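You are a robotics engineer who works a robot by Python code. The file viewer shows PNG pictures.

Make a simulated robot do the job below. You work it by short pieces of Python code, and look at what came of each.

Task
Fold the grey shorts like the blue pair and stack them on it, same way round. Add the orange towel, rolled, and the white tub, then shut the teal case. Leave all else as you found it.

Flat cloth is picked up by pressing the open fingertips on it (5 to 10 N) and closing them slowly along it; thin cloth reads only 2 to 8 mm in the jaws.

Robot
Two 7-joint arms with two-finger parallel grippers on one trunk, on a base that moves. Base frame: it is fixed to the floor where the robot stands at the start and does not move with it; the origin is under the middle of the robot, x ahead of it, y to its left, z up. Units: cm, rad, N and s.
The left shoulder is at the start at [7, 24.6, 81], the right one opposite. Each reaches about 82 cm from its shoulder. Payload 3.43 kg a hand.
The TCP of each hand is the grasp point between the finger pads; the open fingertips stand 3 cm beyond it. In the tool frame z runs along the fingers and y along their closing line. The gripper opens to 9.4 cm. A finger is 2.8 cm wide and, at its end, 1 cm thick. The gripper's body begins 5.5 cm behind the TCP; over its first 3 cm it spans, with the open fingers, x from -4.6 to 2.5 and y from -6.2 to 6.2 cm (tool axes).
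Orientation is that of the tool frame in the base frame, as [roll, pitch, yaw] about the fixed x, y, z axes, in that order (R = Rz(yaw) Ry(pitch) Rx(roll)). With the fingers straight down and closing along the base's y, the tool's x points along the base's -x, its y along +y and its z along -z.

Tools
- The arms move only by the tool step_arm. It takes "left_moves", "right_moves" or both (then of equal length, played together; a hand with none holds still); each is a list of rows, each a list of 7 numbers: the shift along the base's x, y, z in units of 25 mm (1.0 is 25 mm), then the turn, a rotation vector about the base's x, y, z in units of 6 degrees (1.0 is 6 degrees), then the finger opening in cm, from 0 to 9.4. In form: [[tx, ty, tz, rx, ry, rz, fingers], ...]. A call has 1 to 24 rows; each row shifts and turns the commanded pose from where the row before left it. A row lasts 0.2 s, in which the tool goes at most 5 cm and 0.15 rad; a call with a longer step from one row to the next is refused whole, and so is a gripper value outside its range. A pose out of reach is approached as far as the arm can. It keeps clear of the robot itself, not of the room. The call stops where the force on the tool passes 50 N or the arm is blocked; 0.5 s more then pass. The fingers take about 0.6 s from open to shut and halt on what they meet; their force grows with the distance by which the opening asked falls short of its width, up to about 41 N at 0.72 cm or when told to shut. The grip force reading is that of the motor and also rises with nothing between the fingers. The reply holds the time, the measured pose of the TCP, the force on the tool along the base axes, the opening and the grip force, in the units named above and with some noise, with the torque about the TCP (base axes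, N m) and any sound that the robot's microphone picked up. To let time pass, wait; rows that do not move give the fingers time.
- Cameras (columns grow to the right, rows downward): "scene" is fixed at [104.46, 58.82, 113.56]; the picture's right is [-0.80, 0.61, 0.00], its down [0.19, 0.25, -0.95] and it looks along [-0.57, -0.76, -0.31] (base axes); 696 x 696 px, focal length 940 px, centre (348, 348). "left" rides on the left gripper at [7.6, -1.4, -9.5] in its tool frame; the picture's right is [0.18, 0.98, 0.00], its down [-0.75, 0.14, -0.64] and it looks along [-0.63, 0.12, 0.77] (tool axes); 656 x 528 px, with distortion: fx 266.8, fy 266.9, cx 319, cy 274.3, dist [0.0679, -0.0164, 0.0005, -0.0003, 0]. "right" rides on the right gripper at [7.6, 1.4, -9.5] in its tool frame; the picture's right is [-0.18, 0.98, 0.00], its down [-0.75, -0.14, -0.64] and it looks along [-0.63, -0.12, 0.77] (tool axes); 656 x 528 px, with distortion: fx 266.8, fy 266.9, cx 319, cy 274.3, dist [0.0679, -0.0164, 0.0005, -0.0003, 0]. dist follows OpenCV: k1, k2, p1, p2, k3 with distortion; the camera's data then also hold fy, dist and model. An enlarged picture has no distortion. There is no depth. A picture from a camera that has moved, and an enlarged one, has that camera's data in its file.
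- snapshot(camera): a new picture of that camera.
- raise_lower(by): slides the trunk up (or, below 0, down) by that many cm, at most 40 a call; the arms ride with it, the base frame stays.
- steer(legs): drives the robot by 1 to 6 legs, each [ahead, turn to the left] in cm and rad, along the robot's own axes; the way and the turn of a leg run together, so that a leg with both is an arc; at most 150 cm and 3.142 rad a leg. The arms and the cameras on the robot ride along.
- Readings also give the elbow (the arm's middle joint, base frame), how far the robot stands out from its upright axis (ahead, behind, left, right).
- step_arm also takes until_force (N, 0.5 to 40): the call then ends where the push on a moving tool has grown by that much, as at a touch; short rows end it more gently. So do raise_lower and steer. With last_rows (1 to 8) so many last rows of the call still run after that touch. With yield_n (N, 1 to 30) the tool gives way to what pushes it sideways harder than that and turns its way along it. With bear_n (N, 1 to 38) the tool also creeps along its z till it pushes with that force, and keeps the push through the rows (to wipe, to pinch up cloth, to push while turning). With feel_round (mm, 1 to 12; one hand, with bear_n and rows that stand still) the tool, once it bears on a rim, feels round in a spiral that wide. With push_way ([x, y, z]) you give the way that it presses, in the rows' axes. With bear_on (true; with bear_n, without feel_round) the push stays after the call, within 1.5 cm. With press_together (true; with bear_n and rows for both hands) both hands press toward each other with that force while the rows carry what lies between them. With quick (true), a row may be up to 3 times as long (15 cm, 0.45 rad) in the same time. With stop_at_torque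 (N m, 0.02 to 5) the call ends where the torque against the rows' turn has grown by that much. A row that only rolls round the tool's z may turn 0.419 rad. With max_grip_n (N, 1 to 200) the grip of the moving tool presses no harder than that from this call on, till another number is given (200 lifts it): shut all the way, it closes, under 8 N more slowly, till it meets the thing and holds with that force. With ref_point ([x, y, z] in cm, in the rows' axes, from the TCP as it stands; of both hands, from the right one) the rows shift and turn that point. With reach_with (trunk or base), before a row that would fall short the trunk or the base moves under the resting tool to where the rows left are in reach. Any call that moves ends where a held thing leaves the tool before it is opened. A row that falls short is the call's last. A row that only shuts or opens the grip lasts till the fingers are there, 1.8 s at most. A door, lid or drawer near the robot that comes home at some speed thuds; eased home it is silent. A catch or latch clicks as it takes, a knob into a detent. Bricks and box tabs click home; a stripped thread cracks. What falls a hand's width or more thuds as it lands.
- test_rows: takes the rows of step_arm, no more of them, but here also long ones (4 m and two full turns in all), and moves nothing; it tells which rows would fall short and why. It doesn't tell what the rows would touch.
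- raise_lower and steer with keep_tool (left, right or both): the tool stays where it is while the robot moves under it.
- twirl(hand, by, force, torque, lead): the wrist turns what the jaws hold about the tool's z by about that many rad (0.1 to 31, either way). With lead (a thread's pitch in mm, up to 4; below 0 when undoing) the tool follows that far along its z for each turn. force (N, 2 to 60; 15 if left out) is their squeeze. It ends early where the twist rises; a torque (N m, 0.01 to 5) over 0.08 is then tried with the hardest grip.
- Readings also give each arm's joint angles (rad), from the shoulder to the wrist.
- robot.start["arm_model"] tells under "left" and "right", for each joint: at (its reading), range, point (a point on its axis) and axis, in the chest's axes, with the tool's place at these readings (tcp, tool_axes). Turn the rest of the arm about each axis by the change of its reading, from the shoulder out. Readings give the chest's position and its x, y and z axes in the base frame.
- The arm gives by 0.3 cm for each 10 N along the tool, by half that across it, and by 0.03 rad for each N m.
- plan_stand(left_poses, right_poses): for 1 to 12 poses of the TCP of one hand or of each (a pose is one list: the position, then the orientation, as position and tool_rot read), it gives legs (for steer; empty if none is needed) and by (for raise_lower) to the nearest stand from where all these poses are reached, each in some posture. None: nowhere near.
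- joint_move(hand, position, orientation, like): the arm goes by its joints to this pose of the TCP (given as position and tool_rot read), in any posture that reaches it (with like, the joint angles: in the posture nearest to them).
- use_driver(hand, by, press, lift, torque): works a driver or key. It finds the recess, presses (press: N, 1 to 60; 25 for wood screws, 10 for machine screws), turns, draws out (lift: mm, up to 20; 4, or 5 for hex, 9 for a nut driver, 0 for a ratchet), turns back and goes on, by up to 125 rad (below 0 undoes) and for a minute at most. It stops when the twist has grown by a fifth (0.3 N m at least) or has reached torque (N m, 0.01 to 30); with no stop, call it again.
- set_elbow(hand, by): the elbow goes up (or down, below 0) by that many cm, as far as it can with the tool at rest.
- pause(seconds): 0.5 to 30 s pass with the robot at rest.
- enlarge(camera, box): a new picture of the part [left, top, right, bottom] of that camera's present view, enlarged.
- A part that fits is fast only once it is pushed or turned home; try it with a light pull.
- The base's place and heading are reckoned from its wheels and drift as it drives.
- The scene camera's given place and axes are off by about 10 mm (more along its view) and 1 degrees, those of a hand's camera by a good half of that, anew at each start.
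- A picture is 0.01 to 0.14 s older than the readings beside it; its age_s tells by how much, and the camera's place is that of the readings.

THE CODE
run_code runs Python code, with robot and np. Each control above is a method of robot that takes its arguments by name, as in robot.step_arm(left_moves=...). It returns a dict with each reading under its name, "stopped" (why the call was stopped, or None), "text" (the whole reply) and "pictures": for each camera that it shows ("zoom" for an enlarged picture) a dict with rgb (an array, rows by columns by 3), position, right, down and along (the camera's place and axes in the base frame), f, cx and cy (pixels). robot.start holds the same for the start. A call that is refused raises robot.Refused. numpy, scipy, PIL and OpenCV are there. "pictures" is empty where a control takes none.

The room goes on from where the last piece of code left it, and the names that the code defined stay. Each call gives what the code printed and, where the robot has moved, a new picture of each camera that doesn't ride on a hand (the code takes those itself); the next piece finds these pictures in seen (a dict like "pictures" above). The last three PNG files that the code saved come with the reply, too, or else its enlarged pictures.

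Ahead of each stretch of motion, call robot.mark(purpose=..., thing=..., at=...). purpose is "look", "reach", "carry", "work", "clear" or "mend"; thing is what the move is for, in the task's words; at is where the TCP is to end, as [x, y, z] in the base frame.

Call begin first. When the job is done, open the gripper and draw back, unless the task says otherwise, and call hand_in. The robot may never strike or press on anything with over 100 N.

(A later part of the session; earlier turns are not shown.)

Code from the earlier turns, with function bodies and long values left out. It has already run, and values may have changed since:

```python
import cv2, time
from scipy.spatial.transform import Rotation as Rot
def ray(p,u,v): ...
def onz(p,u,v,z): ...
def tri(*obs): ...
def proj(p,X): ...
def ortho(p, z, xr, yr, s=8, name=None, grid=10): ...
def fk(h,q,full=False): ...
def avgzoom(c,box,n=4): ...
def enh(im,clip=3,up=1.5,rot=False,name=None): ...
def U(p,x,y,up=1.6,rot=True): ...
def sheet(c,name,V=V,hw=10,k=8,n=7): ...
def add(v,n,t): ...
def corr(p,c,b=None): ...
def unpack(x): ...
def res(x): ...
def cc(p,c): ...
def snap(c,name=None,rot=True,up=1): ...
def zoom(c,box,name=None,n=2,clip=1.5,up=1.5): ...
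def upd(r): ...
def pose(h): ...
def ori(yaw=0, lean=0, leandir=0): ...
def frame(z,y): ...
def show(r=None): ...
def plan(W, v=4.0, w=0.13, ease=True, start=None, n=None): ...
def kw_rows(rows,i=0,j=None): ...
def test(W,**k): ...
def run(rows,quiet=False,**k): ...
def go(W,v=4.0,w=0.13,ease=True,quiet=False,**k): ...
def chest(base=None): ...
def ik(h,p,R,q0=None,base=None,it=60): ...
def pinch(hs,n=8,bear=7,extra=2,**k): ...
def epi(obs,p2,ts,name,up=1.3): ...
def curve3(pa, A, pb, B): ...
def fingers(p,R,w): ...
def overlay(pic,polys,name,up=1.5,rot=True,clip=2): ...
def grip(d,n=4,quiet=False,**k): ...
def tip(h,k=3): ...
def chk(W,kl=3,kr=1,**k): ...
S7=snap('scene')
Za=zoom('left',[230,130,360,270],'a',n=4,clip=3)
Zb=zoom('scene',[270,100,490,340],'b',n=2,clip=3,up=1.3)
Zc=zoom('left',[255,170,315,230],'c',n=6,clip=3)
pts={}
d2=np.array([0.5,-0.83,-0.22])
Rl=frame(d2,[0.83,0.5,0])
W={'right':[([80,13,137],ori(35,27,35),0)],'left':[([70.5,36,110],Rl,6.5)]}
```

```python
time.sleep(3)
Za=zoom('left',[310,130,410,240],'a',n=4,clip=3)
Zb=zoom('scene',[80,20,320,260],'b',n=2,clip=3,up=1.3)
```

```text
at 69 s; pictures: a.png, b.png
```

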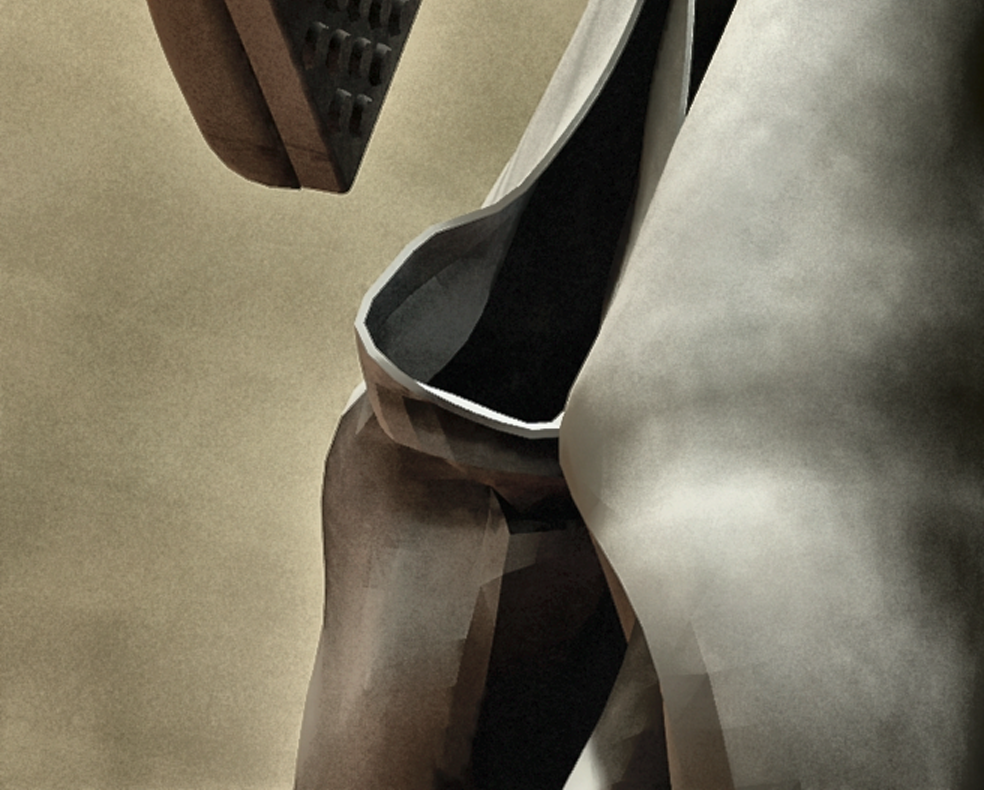

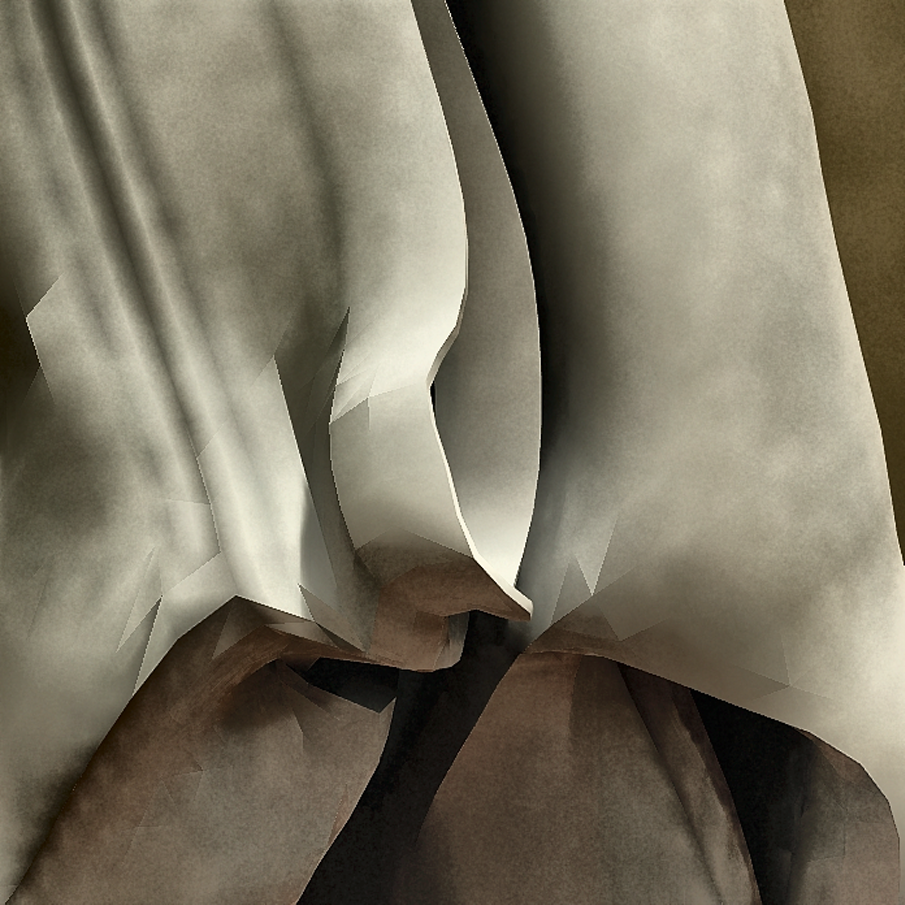

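```python
for n_,a,b_ in [('tip',(360,325),(475,557)),('k2',(533,430),(530,612)),('edge kink',(505,205),(430,385)),('bulge',(561,460),(595,595)),('wb low',(495,487),(400,668)),('ridge',(392,440),(357,550)),('side',(343,415),(237,597)),('farEdge',(590,100),(466,240))]:
    print(n_,tri(U(Za,*a,1.5),U(Zb,*b_,1.3,False)))
c=curve3 if False else None
def curve3(pa,A,pb,B,ua=(1.5,True),ub=(1.5,True)):
    B=np.array(B,float);t=np.linspace(0,len(B)-1,200);Bi=np.c_[np.interp(t,range(len(B)),B[:,0]),np.interp(t,range(len(B)),B[:,1])]
    out=[]
    for a in A:
        c=[tri(U(pa,*a,*ua),U(pb,*q,*ub)) for q in Bi]
        k=int(np.argmin([x[1][0] for x in c]));out.append(c[k][0]);print(a,c[k],Bi[k].round())
    return np.array(out)
curve3(Za,[(690,10),(687,100)],Zb,[(447,0),(490,120),(525,230),(541,370),(535,500),(517,585)],ub=(1.3,False));
```

```text
tip (array([ 86.07,  23.72, 108.58]), [0.09, 0.09])
k2 (array([ 84.19,  21.6 , 107.68]), [0.03, 0.03])
edge kink (array([ 85.48,  22.01, 110.58]), [0.26, 0.26])
bulge (array([ 83.43,  21.71, 107.56]), [0.3, 0.3])
wb low (array([ 85.38,  20.63, 106.99]), [0.08, 0.08])
ridge (array([ 86.52,  21.75, 107.91]), [0.68, 0.68])
side (array([ 87.85,  21.58, 107.85]), [0.32, 0.32])
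farEdge (array([ 84.66,  21.63, 112.25]), [0.45, 0.45])
(690, 10) (array([ 84.07,  20.26, 114.56]), [0.21, 0.21]) [447.   0.]
(687, 100) (array([ 83.71,  20.26, 113.21]), [0.0, 0.0]) [486. 109.]
at 69 s; pictures: none, as the robot has not moved
```

```python
def ok(W,**k):
    rows=plan(W,**k);N=len(next(iter(rows.values())))
    if N>24: rows=plan(W,**{**k,'n':24})
    t=robot.test_rows(**kw_rows(rows))['text']
    if 'every row is in reach' not in t: print('TEST:',t);return False
    return True
def sgo(W,v=4.0,w=0.13,ease=True,quiet=False,**k):
    assert ok(W,v=v,w=w,ease=ease)
    return go(W,v,w,ease,quiet,**k)
d3=np.array([-0.15,-0.97,-0.2]);d3/=np.linalg.norm(d3);Rl=frame(d3,[1,0,0])
Tp=np.array([85.1,21.6,109.2]);G=Tp-3*d3
robot.mark(purpose='mend',thing='grey shorts (take the waist corner at its seam)',at=G.tolist())
r=sgo({'left':[(G-6*d3,Rl,3.6)]})
Za=zoom('left',[230,130,400,260],n=4)
overlay(Za,fingers(G,Rl,3.6),'a',clip=3)
Zb=zoom('scene',[80,20,400,340],n=2)
overlay(Zb,fingers(G,Rl,3.6),'b',clip=3,rot=False,up=1.3)
```

```text
t=71.5 stop=None base=[36.3, 12.37, -0.03] chest z=112.92
 left: p=[86.49, 30.32, 110.99] rot=[-3.0, 1.363, 1.566] F=[-0.5, 1.4, 1.2] w=3.56 gf=0.1 q=[2.135, 1.094, 0.909, 1.639, 0.497, -1.456, -1.223] el=[58.4, 61.1, 119.6]
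 right: p=[80.0, 12.88, 136.89] rot=[-3.138, 0.463, -2.494] F=[-0.3, 0.3, -3.4] w=0.73 gf=40.6 q=[2.773, 0.19, 1.147, 1.185, -0.005, -1.798, 0.815] el=[53.7, -15.5, 139.5]
 >> left joints allow a turn about the tool's z of: [1.92, -4.538]
at 73 s; pictures: scene, a.png, b.png
```

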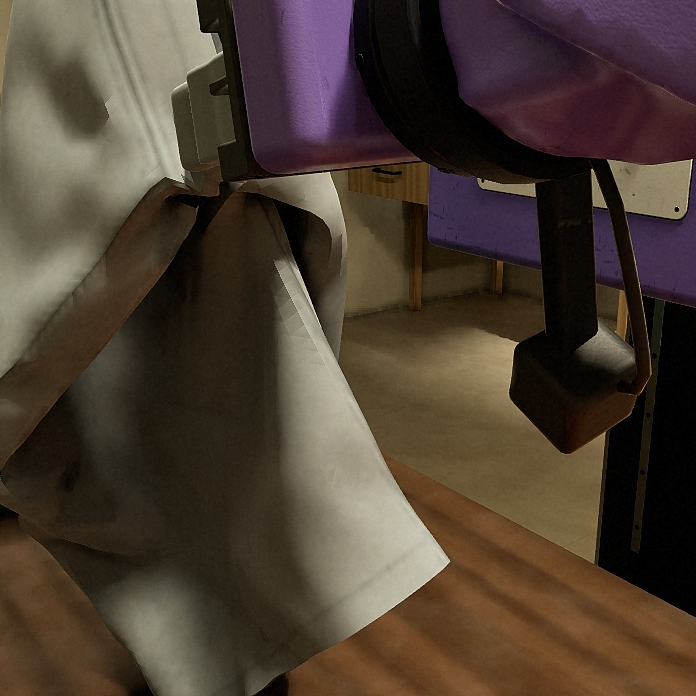

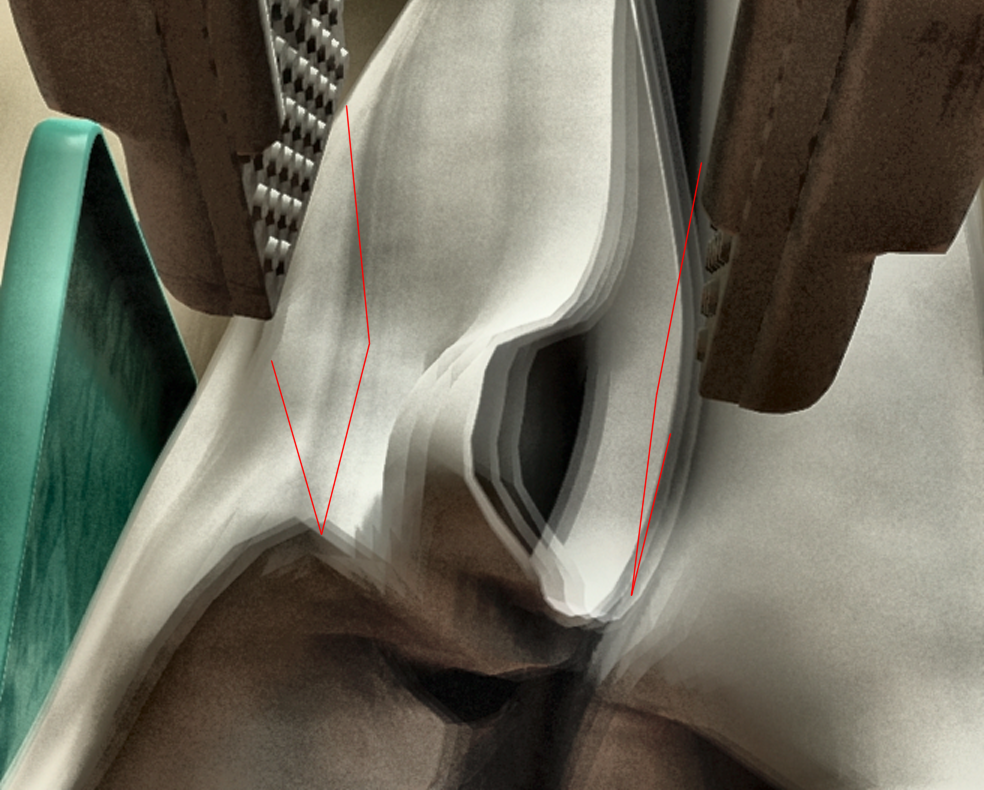

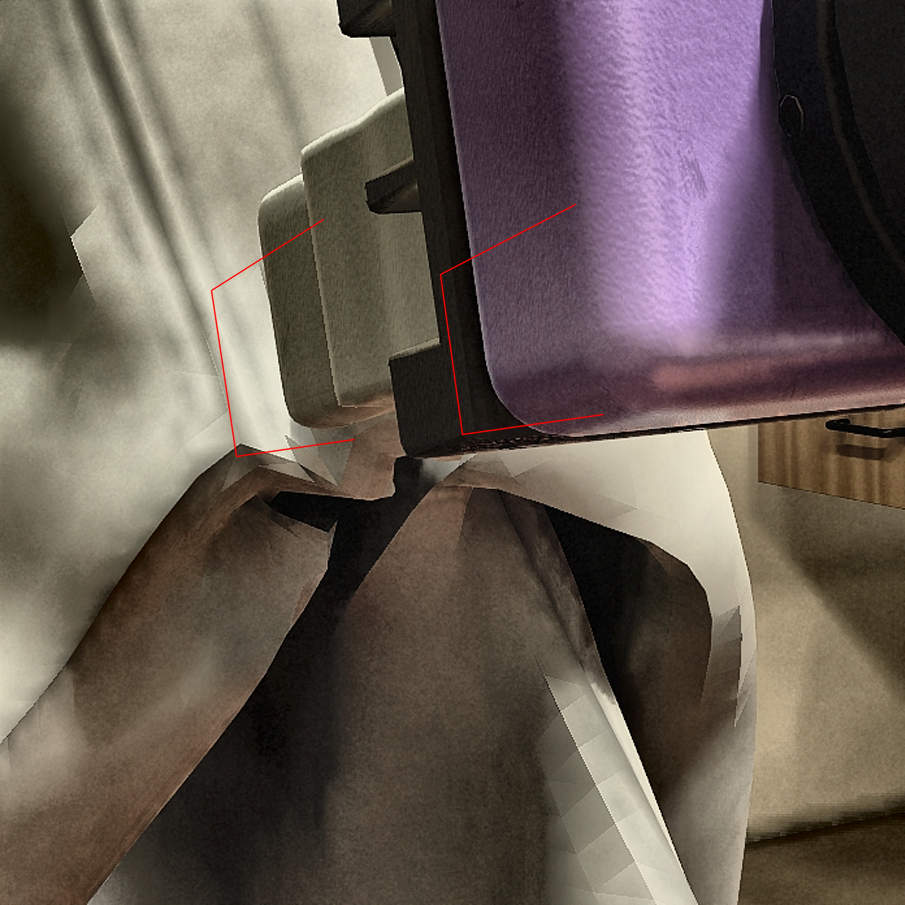

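```python
r=upd(robot.pause(seconds=6))
Za=zoom('left',[230,130,400,260],n=3)
overlay(Za,fingers(G,Rl,3.6),'a',clip=3)
Zb=zoom('scene',[80,20,400,340],n=1)
overlay(Zb,fingers(G,Rl,3.6),'b',clip=3,rot=False,up=1.3)
```

```text
at 79 s; pictures: scene, a.png, b.png
```

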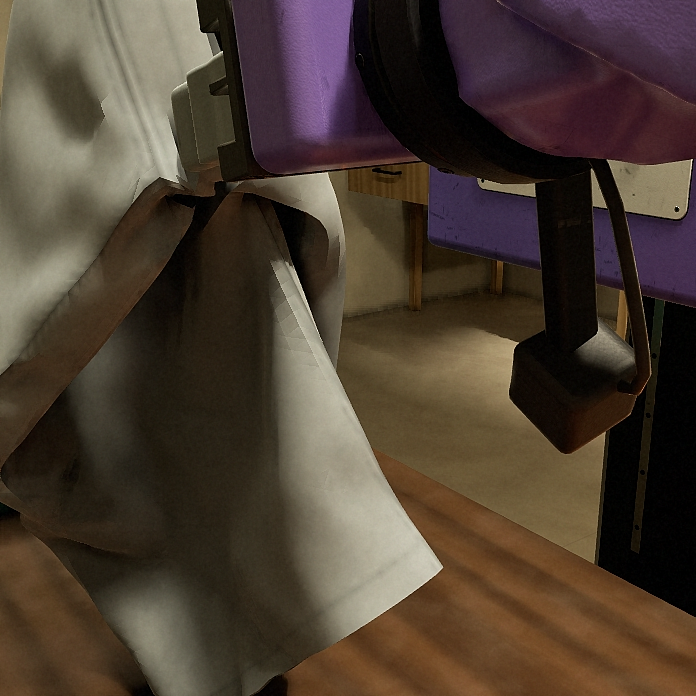

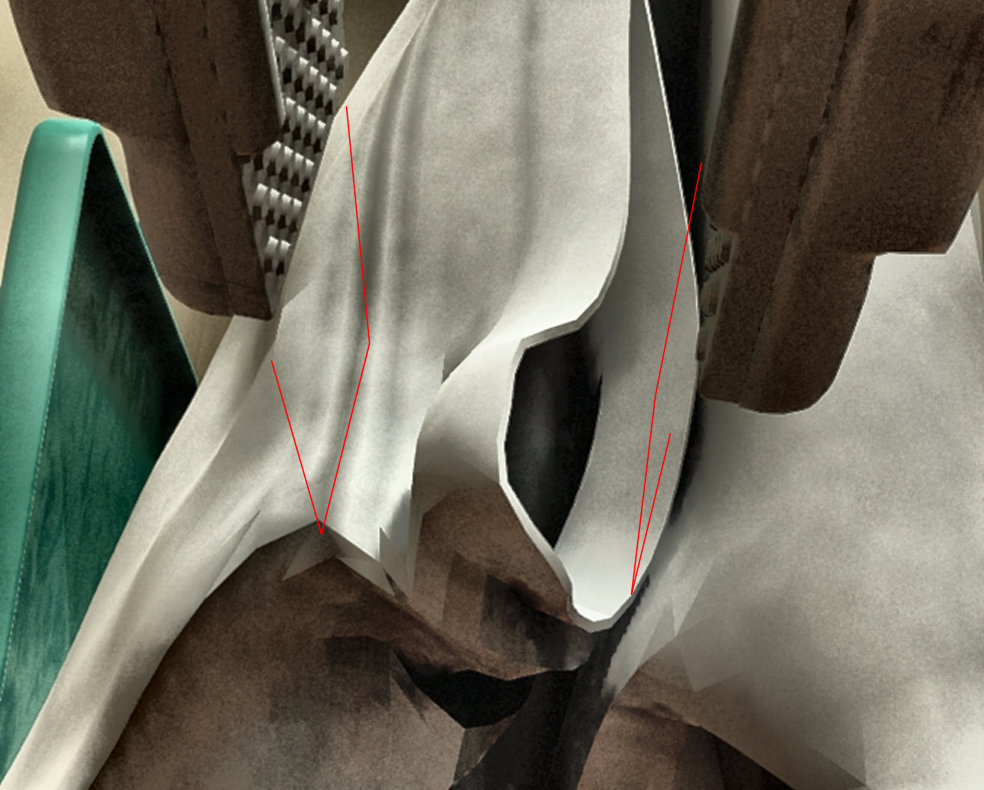

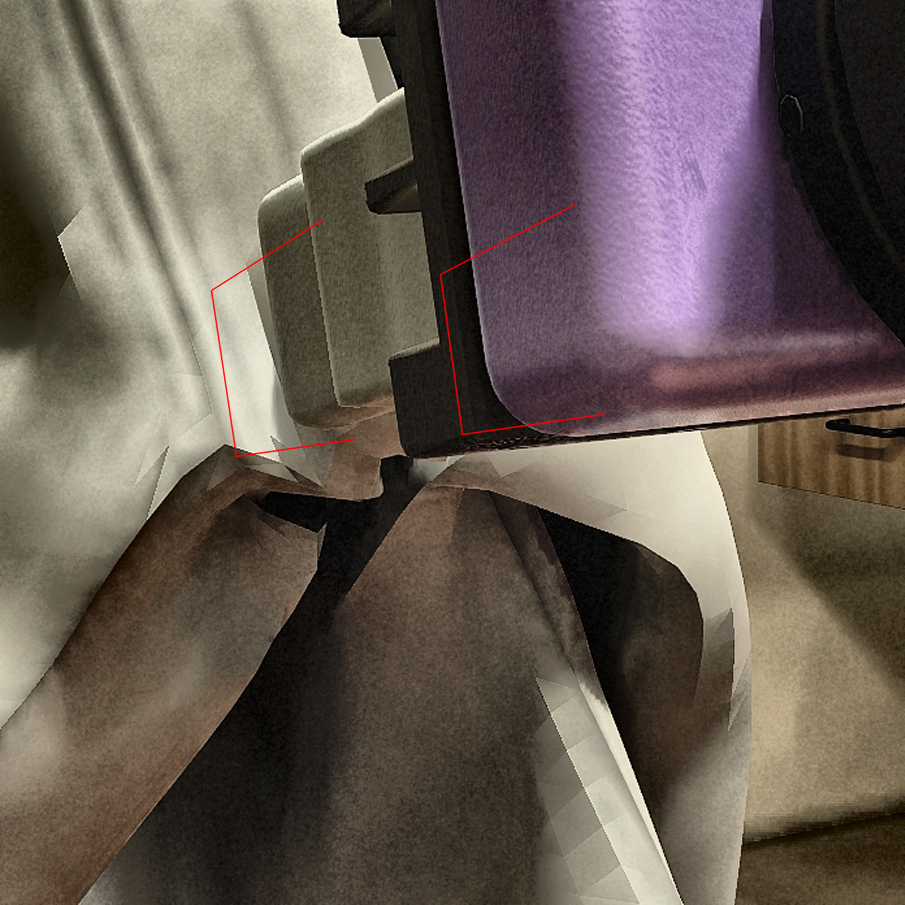

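```python
def px(p,X,up=1.5,rot=True):
    H,Wd=p['rgb'].shape[:2];u,v=proj(p,X)[0]
    if rot:u=Wd-1-u;v=H-1-v
    return round((u+.5)*up-.5),round((v+.5)*up-.5)
def ony(ob,y):
    o,d=ray(*ob);return (o+d*(y-o[1])/d[1]).round(2)
for n_,X in dict(tip=[86.07,23.72,108.58],k2=[84.19,21.6,107.68],kink=[85.48,22.01,110.58],bulge=[83.43,21.71,107.56],side=[87.85,21.58,107.85]).items(): print(n_,px(Za,X))
print(ony(U(Za,503,485,1.5),23.7),ony(U(Za,597,630,1.5),21.6))
for y in(20.3,21,21.6):print(y,ony(U(Za,697,350,1.5),y),ony(U(Za,675,500,1.5),y),ony(U(Za,640,590,1.5),y))
print(tri(U(Za,320,522,1.5),U(Zb,225,445,1.3,False)),tri(U(Za,259,512,1.5),U(Zb,166,447,1.3,False)),tri(U(Za,381,528,1.5),U(Zb,272,436,1.3,False)),tri(U(Za,690,692,1.5),U(Zb,488,478,1.3,False)))
```

```text
tip (414, 469)
k2 (543, 617)
kink (490, 334)
bulge (607, 644)
side (237, 525)
[ 85.11  23.7  108.65] [ 83.55  21.6  107.69]
20.3 [ 82.64  20.3  111.45] [ 82.64  20.3  109.52] [ 82.9   20.3  108.37]
21 [ 82.78  21.   111.27] [ 82.77  21.   109.39] [ 83.03  21.   108.29]
21.6 [ 82.89  21.6  111.1 ] [ 82.89  21.6  109.29] [ 83.14  21.6  108.21]
(array([ 86.93,  21.36, 108.12]), [0.0, 0.0]) (array([ 87.67,  20.95, 108.11]), [0.0, 0.0]) (array([ 86.22,  21.47, 108.2 ]), [0.0, 0.0]) (array([ 82.36,  21.3 , 107.27]), [0.04, 0.04])
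at 79 s; pictures: none, as the robot has not moved
```

```python
Tp=np.array([84.3,21.1,109.2]);G=Tp-3*d3
r=sgo({'left':[(G-3.5*d3,Rl,3.6),(G,Rl,3.6)]},v=1.8,quiet=True)
zoom('left',[230,150,400,280],'a',n=1,clip=3)
r=grip({'left':0},n=3)
zoom('left',[230,150,400,280],'b',n=2,clip=3)
```

```text
t=82.8 stop=None base=[36.3, 12.37, -0.03] chest z=112.92
 left: p=[84.74, 23.97, 109.76] rot=[-2.962, 1.37, 1.6] F=[0.3, 1.4, 1.2] w=0.2 gf=41.4 q=[2.108, 1.033, 0.925, 1.773, 0.466, -1.225, -1.335] el=[59.8, 60.1, 120.0]
 right: p=[79.97, 12.9, 136.9] rot=[-3.138, 0.463, -2.494] F=[-0.9, 0.2, -3.6] w=0.73 gf=41.1 q=[2.773, 0.19, 1.147, 1.185, -0.005, -1.798, 0.815] el=[53.7, -15.5, 139.5]
 >> left joints allow a turn about the tool's z of: [1.92, -4.712]
at 84 s; pictures: scene, a.png, b.png
```

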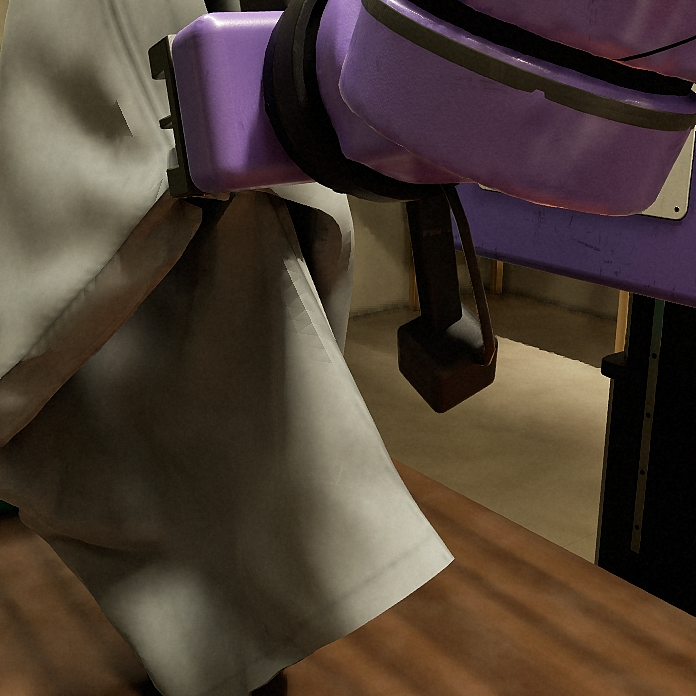

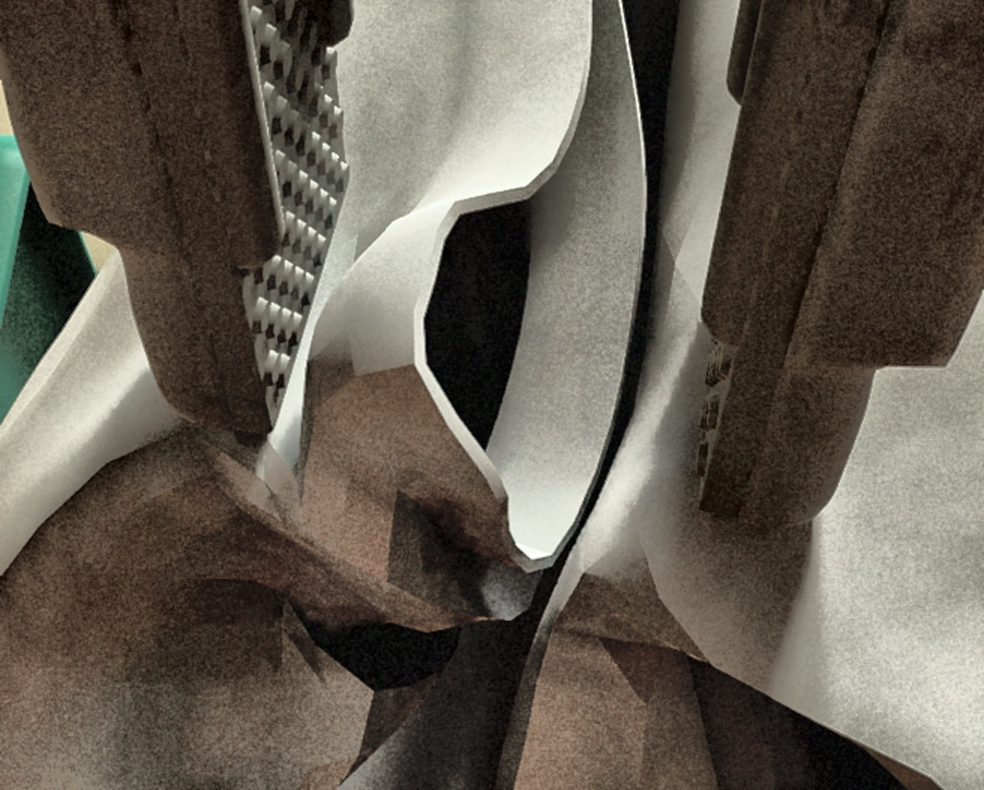

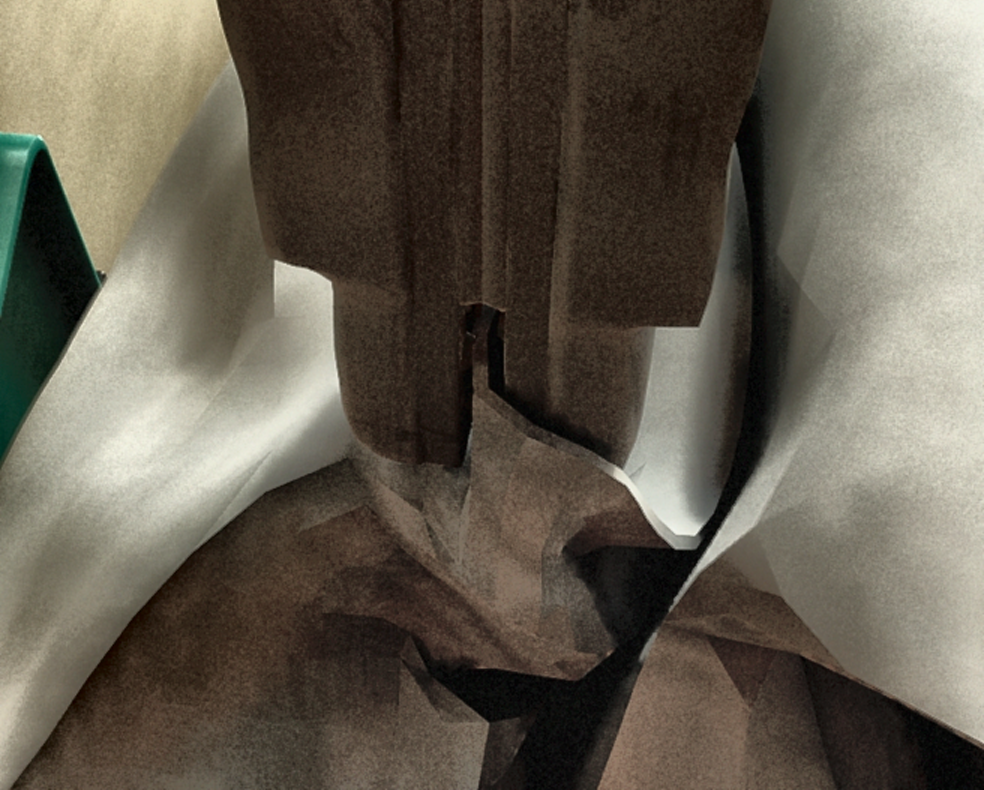

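```python
def oriW(h,lean,inw=0):
    s=1 if h=='right' else -1
    return Rot.from_rotvec([0,-np.radians(lean),0])*ori(90*s,inw,90*s)
def tcp(T,R,k): return np.array(T,float)-R.apply([0,0,k])
RR=[ori(60,27,40),oriW('right',32,10)];RL=[oriW('left',10,50),oriW('left',32,15)]
W={'right':[(tcp([85,6,134],RR[0],1),RR[0],0),(tcp([89,2.5,129],RR[1],1),RR[1],0)],
   'left':[(tcp([87,31,117],RL[0],2),RL[0],0),(tcp([89,35.5,128],RL[1],2),RL[1],0)]}
chk(W,2,1)
robot.mark(purpose='work',thing='grey shorts (spread by the waistband)',at=W['left'][-1][0].round(1).tolist())
r=sgo(W,v=2.5,w=.11)
time.sleep(2)
L9=snap('left','a',up=1.5);R9=snap('right','b',up=1.5)
```

```text
[28.3 28.4 29.  29.6 30.2 30.5 31.  31.5 32.1 32.6 32.9 33. ]
t=87.2 stop=None base=[36.3, 12.37, -0.03] chest z=112.99
 left: p=[88.05, 36.06, 129.67] rot=[2.571, 0.217, 1.426] F=[-2.6, -1.3, -0.4] w=0.2 gf=40.6 q=[2.71, 0.923, 1.061, 1.616, -0.527, -1.667, -0.473] el=[53.8, 58.1, 130.1]
 right: p=[88.41, 2.36, 129.84] rot=[-2.578, 0.148, -1.478] F=[-0.6, 1.7, -2.4] w=0.73 gf=40.9 q=[2.52, 0.527, 1.288, 1.484, -0.609, -1.653, -0.209] el=[58.0, -24.9, 134.0]
 >> left joints allow a turn about the tool's z of: [2.793, -3.665]
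 >> right joints allow a turn about the tool's z of: [3.665, -3.491]
at 89 s; pictures: scene, a.png, b.png
```

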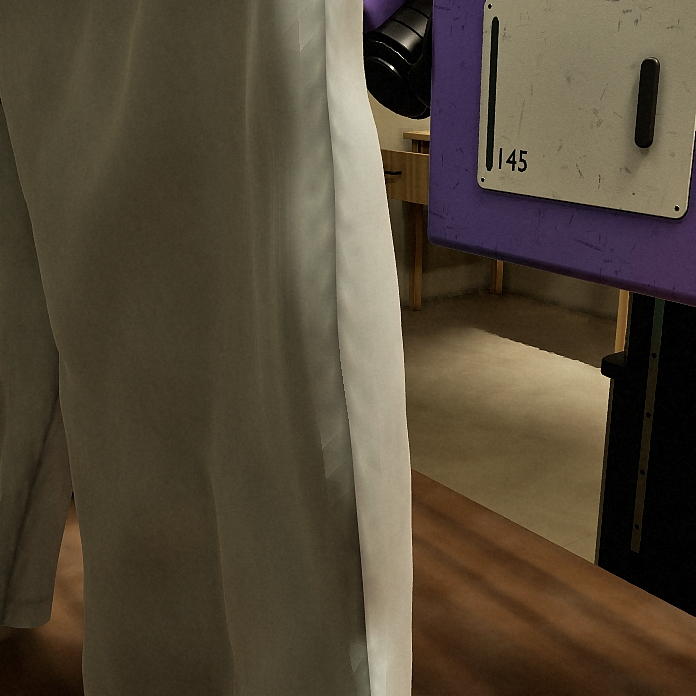

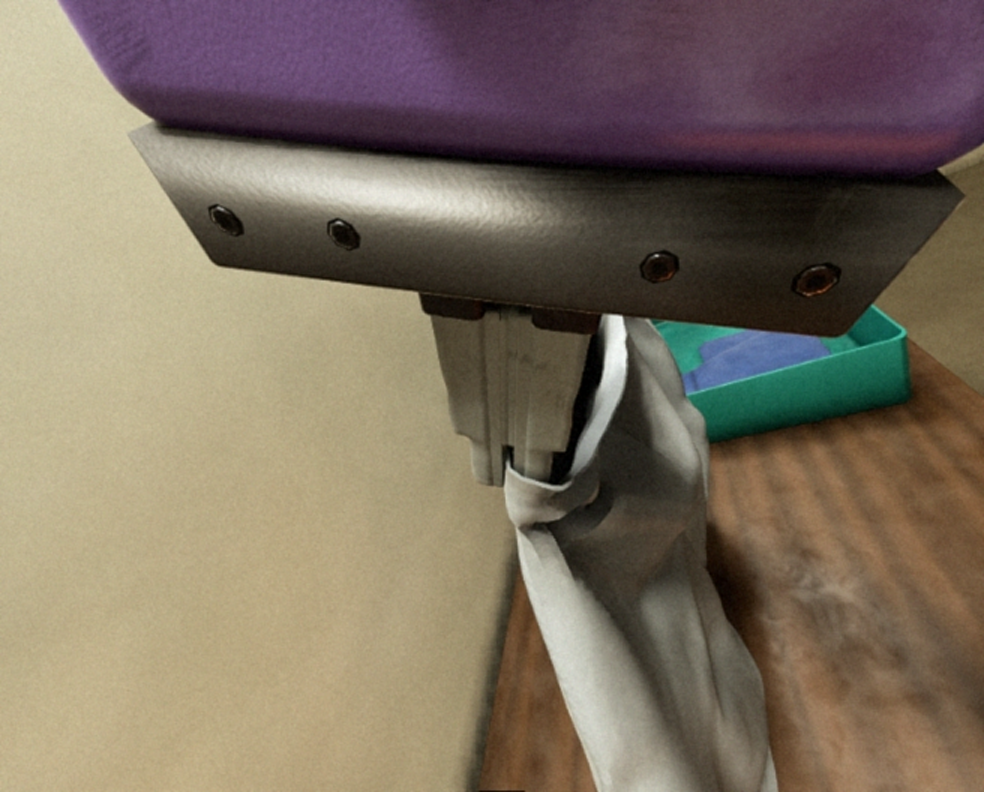

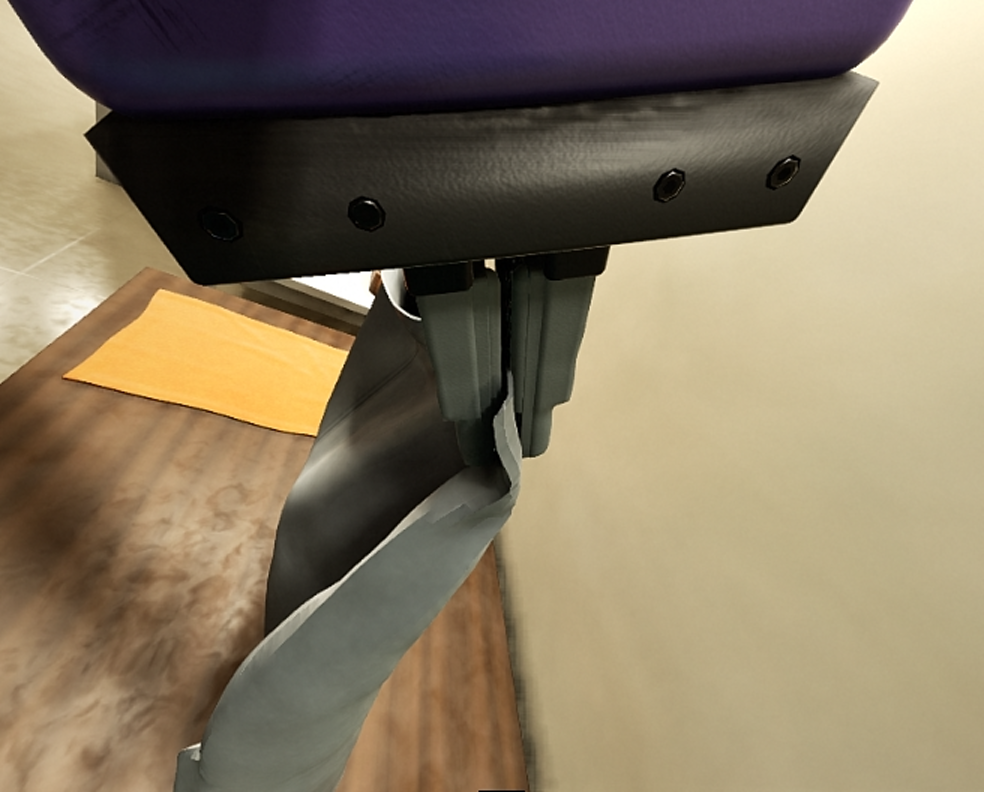

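```python
S9=snap('scene')
def onx(ob,x):
    o,d=ray(*ob);return (o+d*(x-o[0])/d[0]).round(1)
for x in(84,87,90):print(x,onx((S9,50,622),x),onx((S9,5,628),x))
for x in(74,77,80):print(x,onx((S7,165,565),x),onx((S7,320,622),x))
zoom('right',[380,0,656,260],'a',n=2);zoom('left',[100,0,380,340],'b',n=2)
def lay(T0,T1,n=5):
    pass
yc=19;hw=16.5
def both(x,z,lean,inw=10,g=0,yc=19,hw=16.5):
    Rr_=oriW('right',lean,inw);Rl_=oriW('left',lean,inw)
    return (tcp([x,yc+hw,z],Rl_,2),Rl_,g),(tcp([x,yc-hw,z],Rr_,1),Rr_,g)
def BW(L): return {'left':[q[0] for q in L],'right':[q[1] for q in L]}
path=[both(108,127,58),both(107,121,58),both(98,108,50),both(84,94,38),both(70,85,18),both(58,79,0)]
W=BW(path);print(ok(W))
```

```text
84 [84.  -8.3 69.9] [ 84.  -21.3  62.3]
87 [87.   1.2 76.1] [ 87.  -10.   69.6]
90 [90.  10.6 82.3] [90.   1.3 76.9]
74 [74.  -7.9 71.5] [74.  14.5 77.8]
77 [77.  -1.5 75.6] [77.  18.7 81.3]
80 [80.   4.8 79.6] [80.  22.8 84.7]
TEST: left hand would fall short: row 18, 19, 20, 21, 22, 23, 24 (row 18: joint 4 at its end (1 is at the shoulder); short by 1.9 cm and 0.035 rad; the last pose is in reach with the trunk moved by 10.0 cm; with reach_with the robot looks for a place from which the rows are in reach)
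right hand would fall short: row 22, 23, 24 (row 22: joint 4 at its end (1 is at the shoulder); short by 3.1 cm and 0.07 rad; the last pose is in reach with the trunk moved by 5.0 cm; with reach_with the robot looks for a place from which the rows are in reach)
False
at 89 s; pictures: scene, a.png, b.png
```

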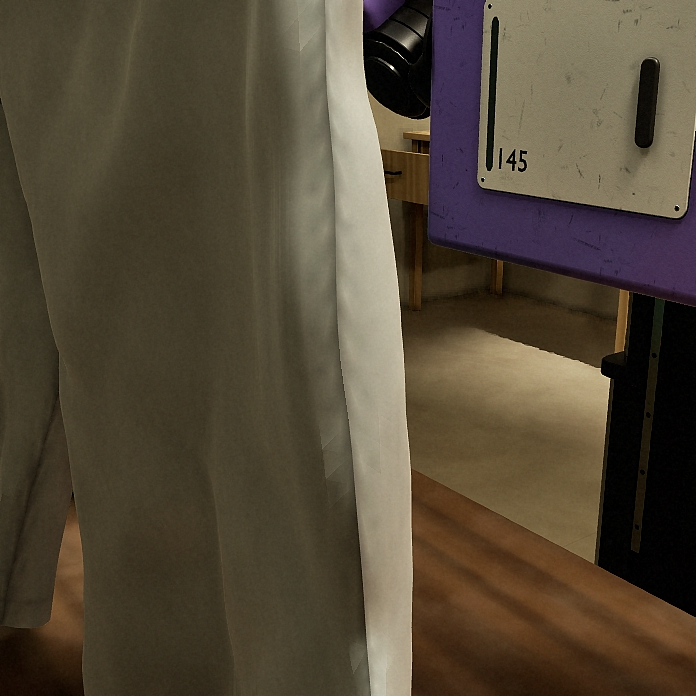

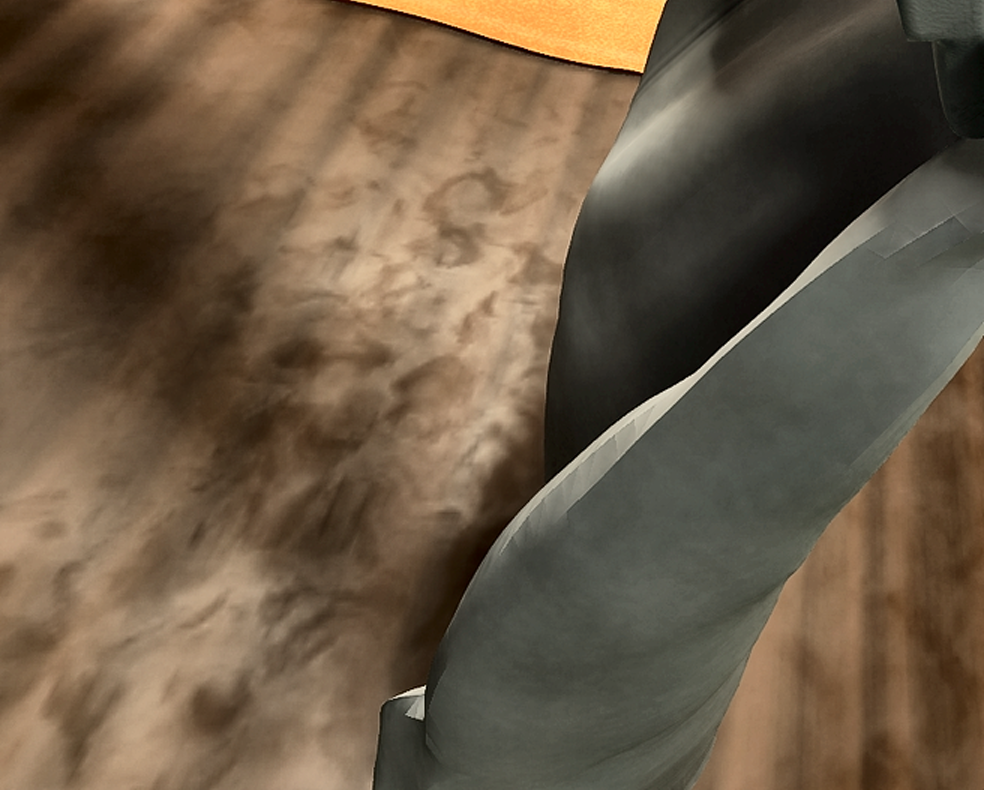

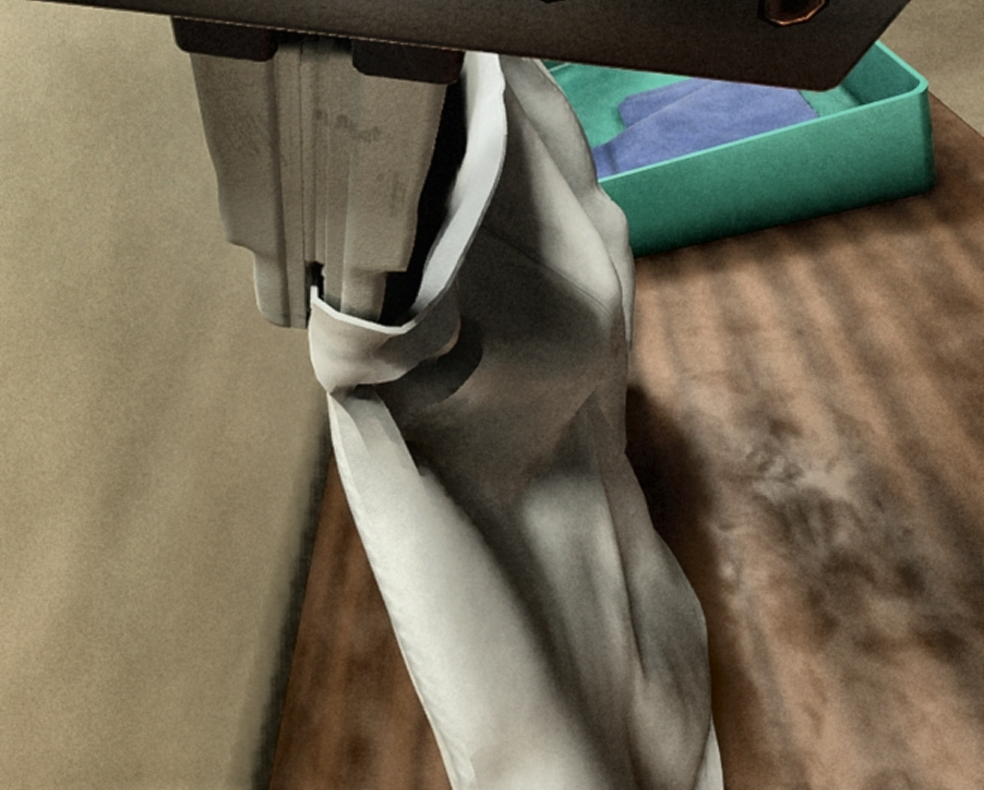

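```python
robot.mark(purpose='work',thing='grey shorts (lay out flat)',at=[58,19,80])
r=upd(robot.raise_lower(by=10,keep_tool='both'));show(r)
path=[both(104,129,50),both(113,126,58),both(106,117,54),both(95,104,46),both(82,92,32),both(69,84,15),both(58.5,79,2)]
W=BW(path);print(ok(W));chk(W,2,1)
```

```text
t=91.6 stop=None base=[36.3, 12.37, -0.03] chest z=122.76
 left: p=[88.06, 36.04, 129.49] rot=[2.571, 0.218, 1.426] F=[-2.8, -1.8, 0.0] w=0.2 gf=41.4 q=[2.635, 1.094, 0.997, 1.894, -0.777, -1.461, -0.461] el=[53.3, 61.2, 135.6]
 right: p=[88.44, 2.32, 129.78] rot=[-2.578, 0.148, -1.48] F=[-0.4, 1.9, -2.4] w=0.73 gf=40.7 q=[2.44, 0.635, 1.216, 1.766, -0.843, -1.426, -0.15] el=[58.7, -27.8, 141.19]
True
[33. 33. 33. 33. 33. 33. 33. 33. 33. 33. 33. 33. 33. 33. 33. 33. 33. 33.
 33. 33. 33. 33. 33. 33. 33. 33.]
at 92 s; pictures: scene
```

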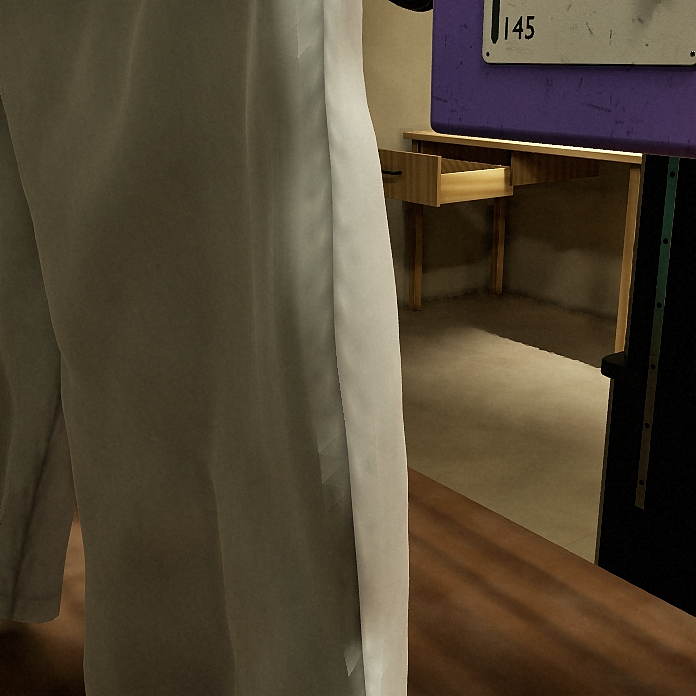

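```python
rows=plan(W,v=4.5);print(len(rows['left']),np.linalg.norm(rows['left'][:,:3],axis=1).max()*2.5)
r=run(rows)
L10=snap('left','a',up=1.5);R10=snap('right','b',up=1.5)
```

```text
23 4.390919107202814
t=97.5 stop=None base=[36.3, 12.37, -0.03] chest z=122.86
 left: p=[58.36, 35.84, 81.18] rot=[3.096, 0.169, 1.567] F=[-0.1, -0.8, 0.8] w=0.2 gf=41.0 q=[1.731, 1.319, 0.344, 2.457, -2.313, -0.901, 0.159] el=[53.0, 64.4, 121.4]
 right: p=[58.49, 2.32, 80.18] rot=[-3.103, 0.178, -1.56] F=[0.8, -0.2, 0.4] w=0.73 gf=41.2 q=[1.466, 0.572, 0.716, 2.318, -2.208, -1.031, 0.764] el=[66.9, -27.1, 118.0]
 >> left joints allow a turn about the tool's z of: [4.014, -2.967]
 >> right joints allow a turn about the tool's z of: [2.618, -4.887]
at 98 s; pictures: scene, a.png, b.png
```

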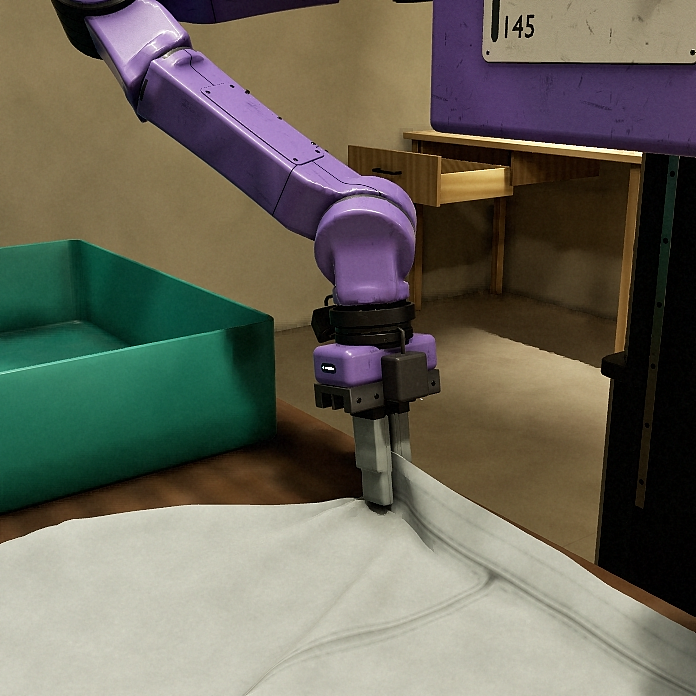

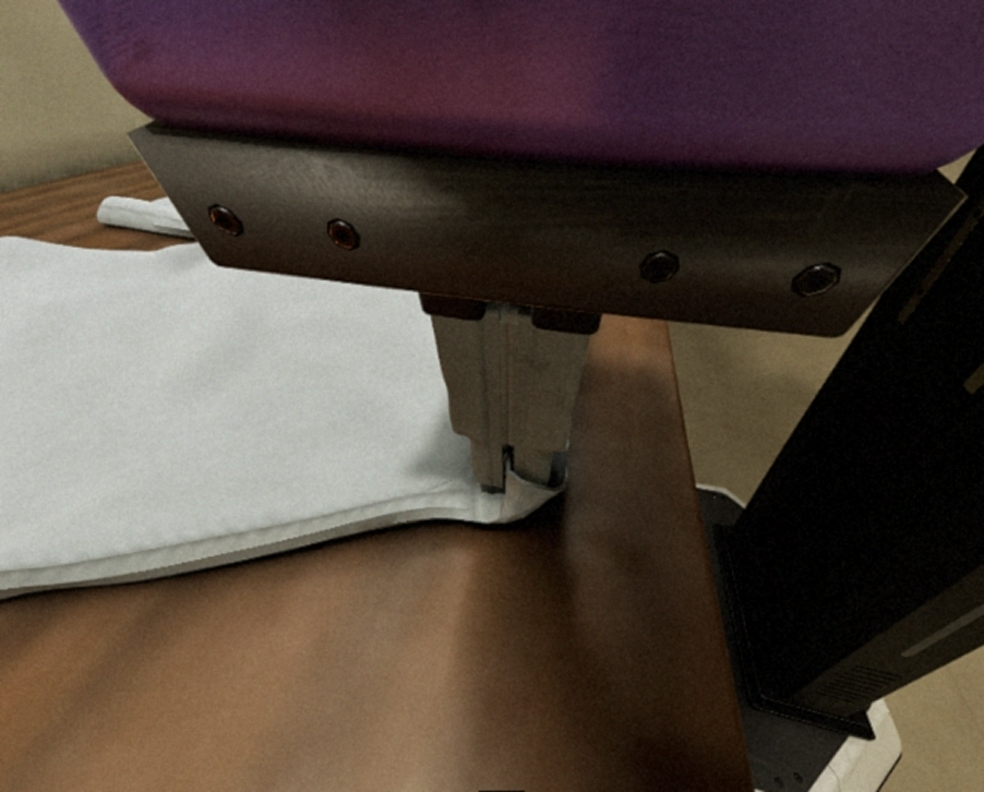

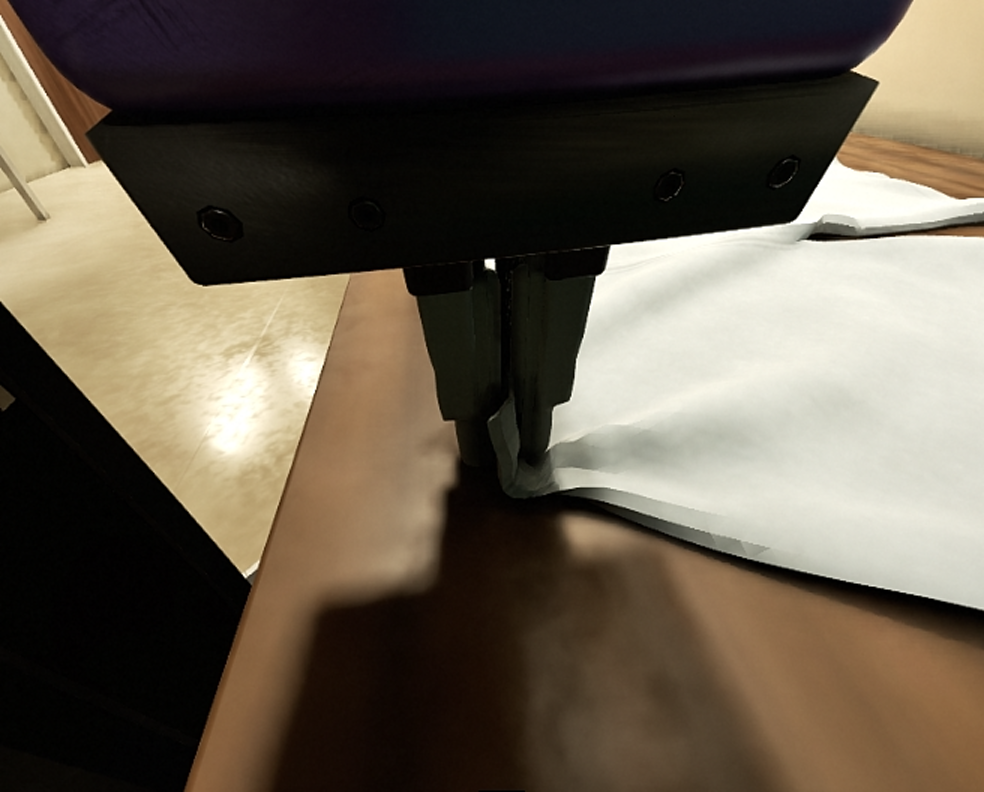

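```python
robot.mark(purpose='clear',thing='grey shorts',at=[76,36,116])
pl,Rl_=pose('left');pr,Rr_=pose('right')
r=grip({'left':2.0,'right':3.0},n=2,quiet=True)
W={'left':[(pl+[-.5,.5,6],None,2.2),([64,38,100],ori(-50,8,-30),5),([78,36,116],ori(-5,8,0),6)],
   'right':[(pr+[-1,-.5,6],None,3.5),([62,3,100],ori(50,5,30),5),([70,8,116],ori(5,5,0),6)]}
r=sgo(W)
L11=snap('left','a',up=1.5);R11=snap('right','b',up=1.5)
```

```text
TEST: left hand would fall short: row 2, 3, 4, 5, 6, 7, 8, 9, 10, 11, 12, 13 (row 2: joint 4 at its end (1 is at the shoulder); short by 3.6 cm and 0.0 rad; another posture of the arm reaches the last pose; with reach_with the robot looks for a place from which the rows are in reach)
right hand would fall short: row 3, 4, 5, 6, 7, 8, 9, 10 (row 3: joint 4 at its end (1 is at the shoulder); short by 2.0 cm and 0.07 rad; another posture of the arm reaches the last pose; with reach_with the robot looks for a place from which the rows are in reach)
Traceback (most recent call last):
  File "code51", line 7, in <module>
    r=sgo(W)
  File "code43", line 9, in sgo
    assert ok(W,v=v,w=w,ease=ease)
           ~~^^^^^^^^^^^^^^^^^^^^^
AssertionError
at 99 s; pictures: scene
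```

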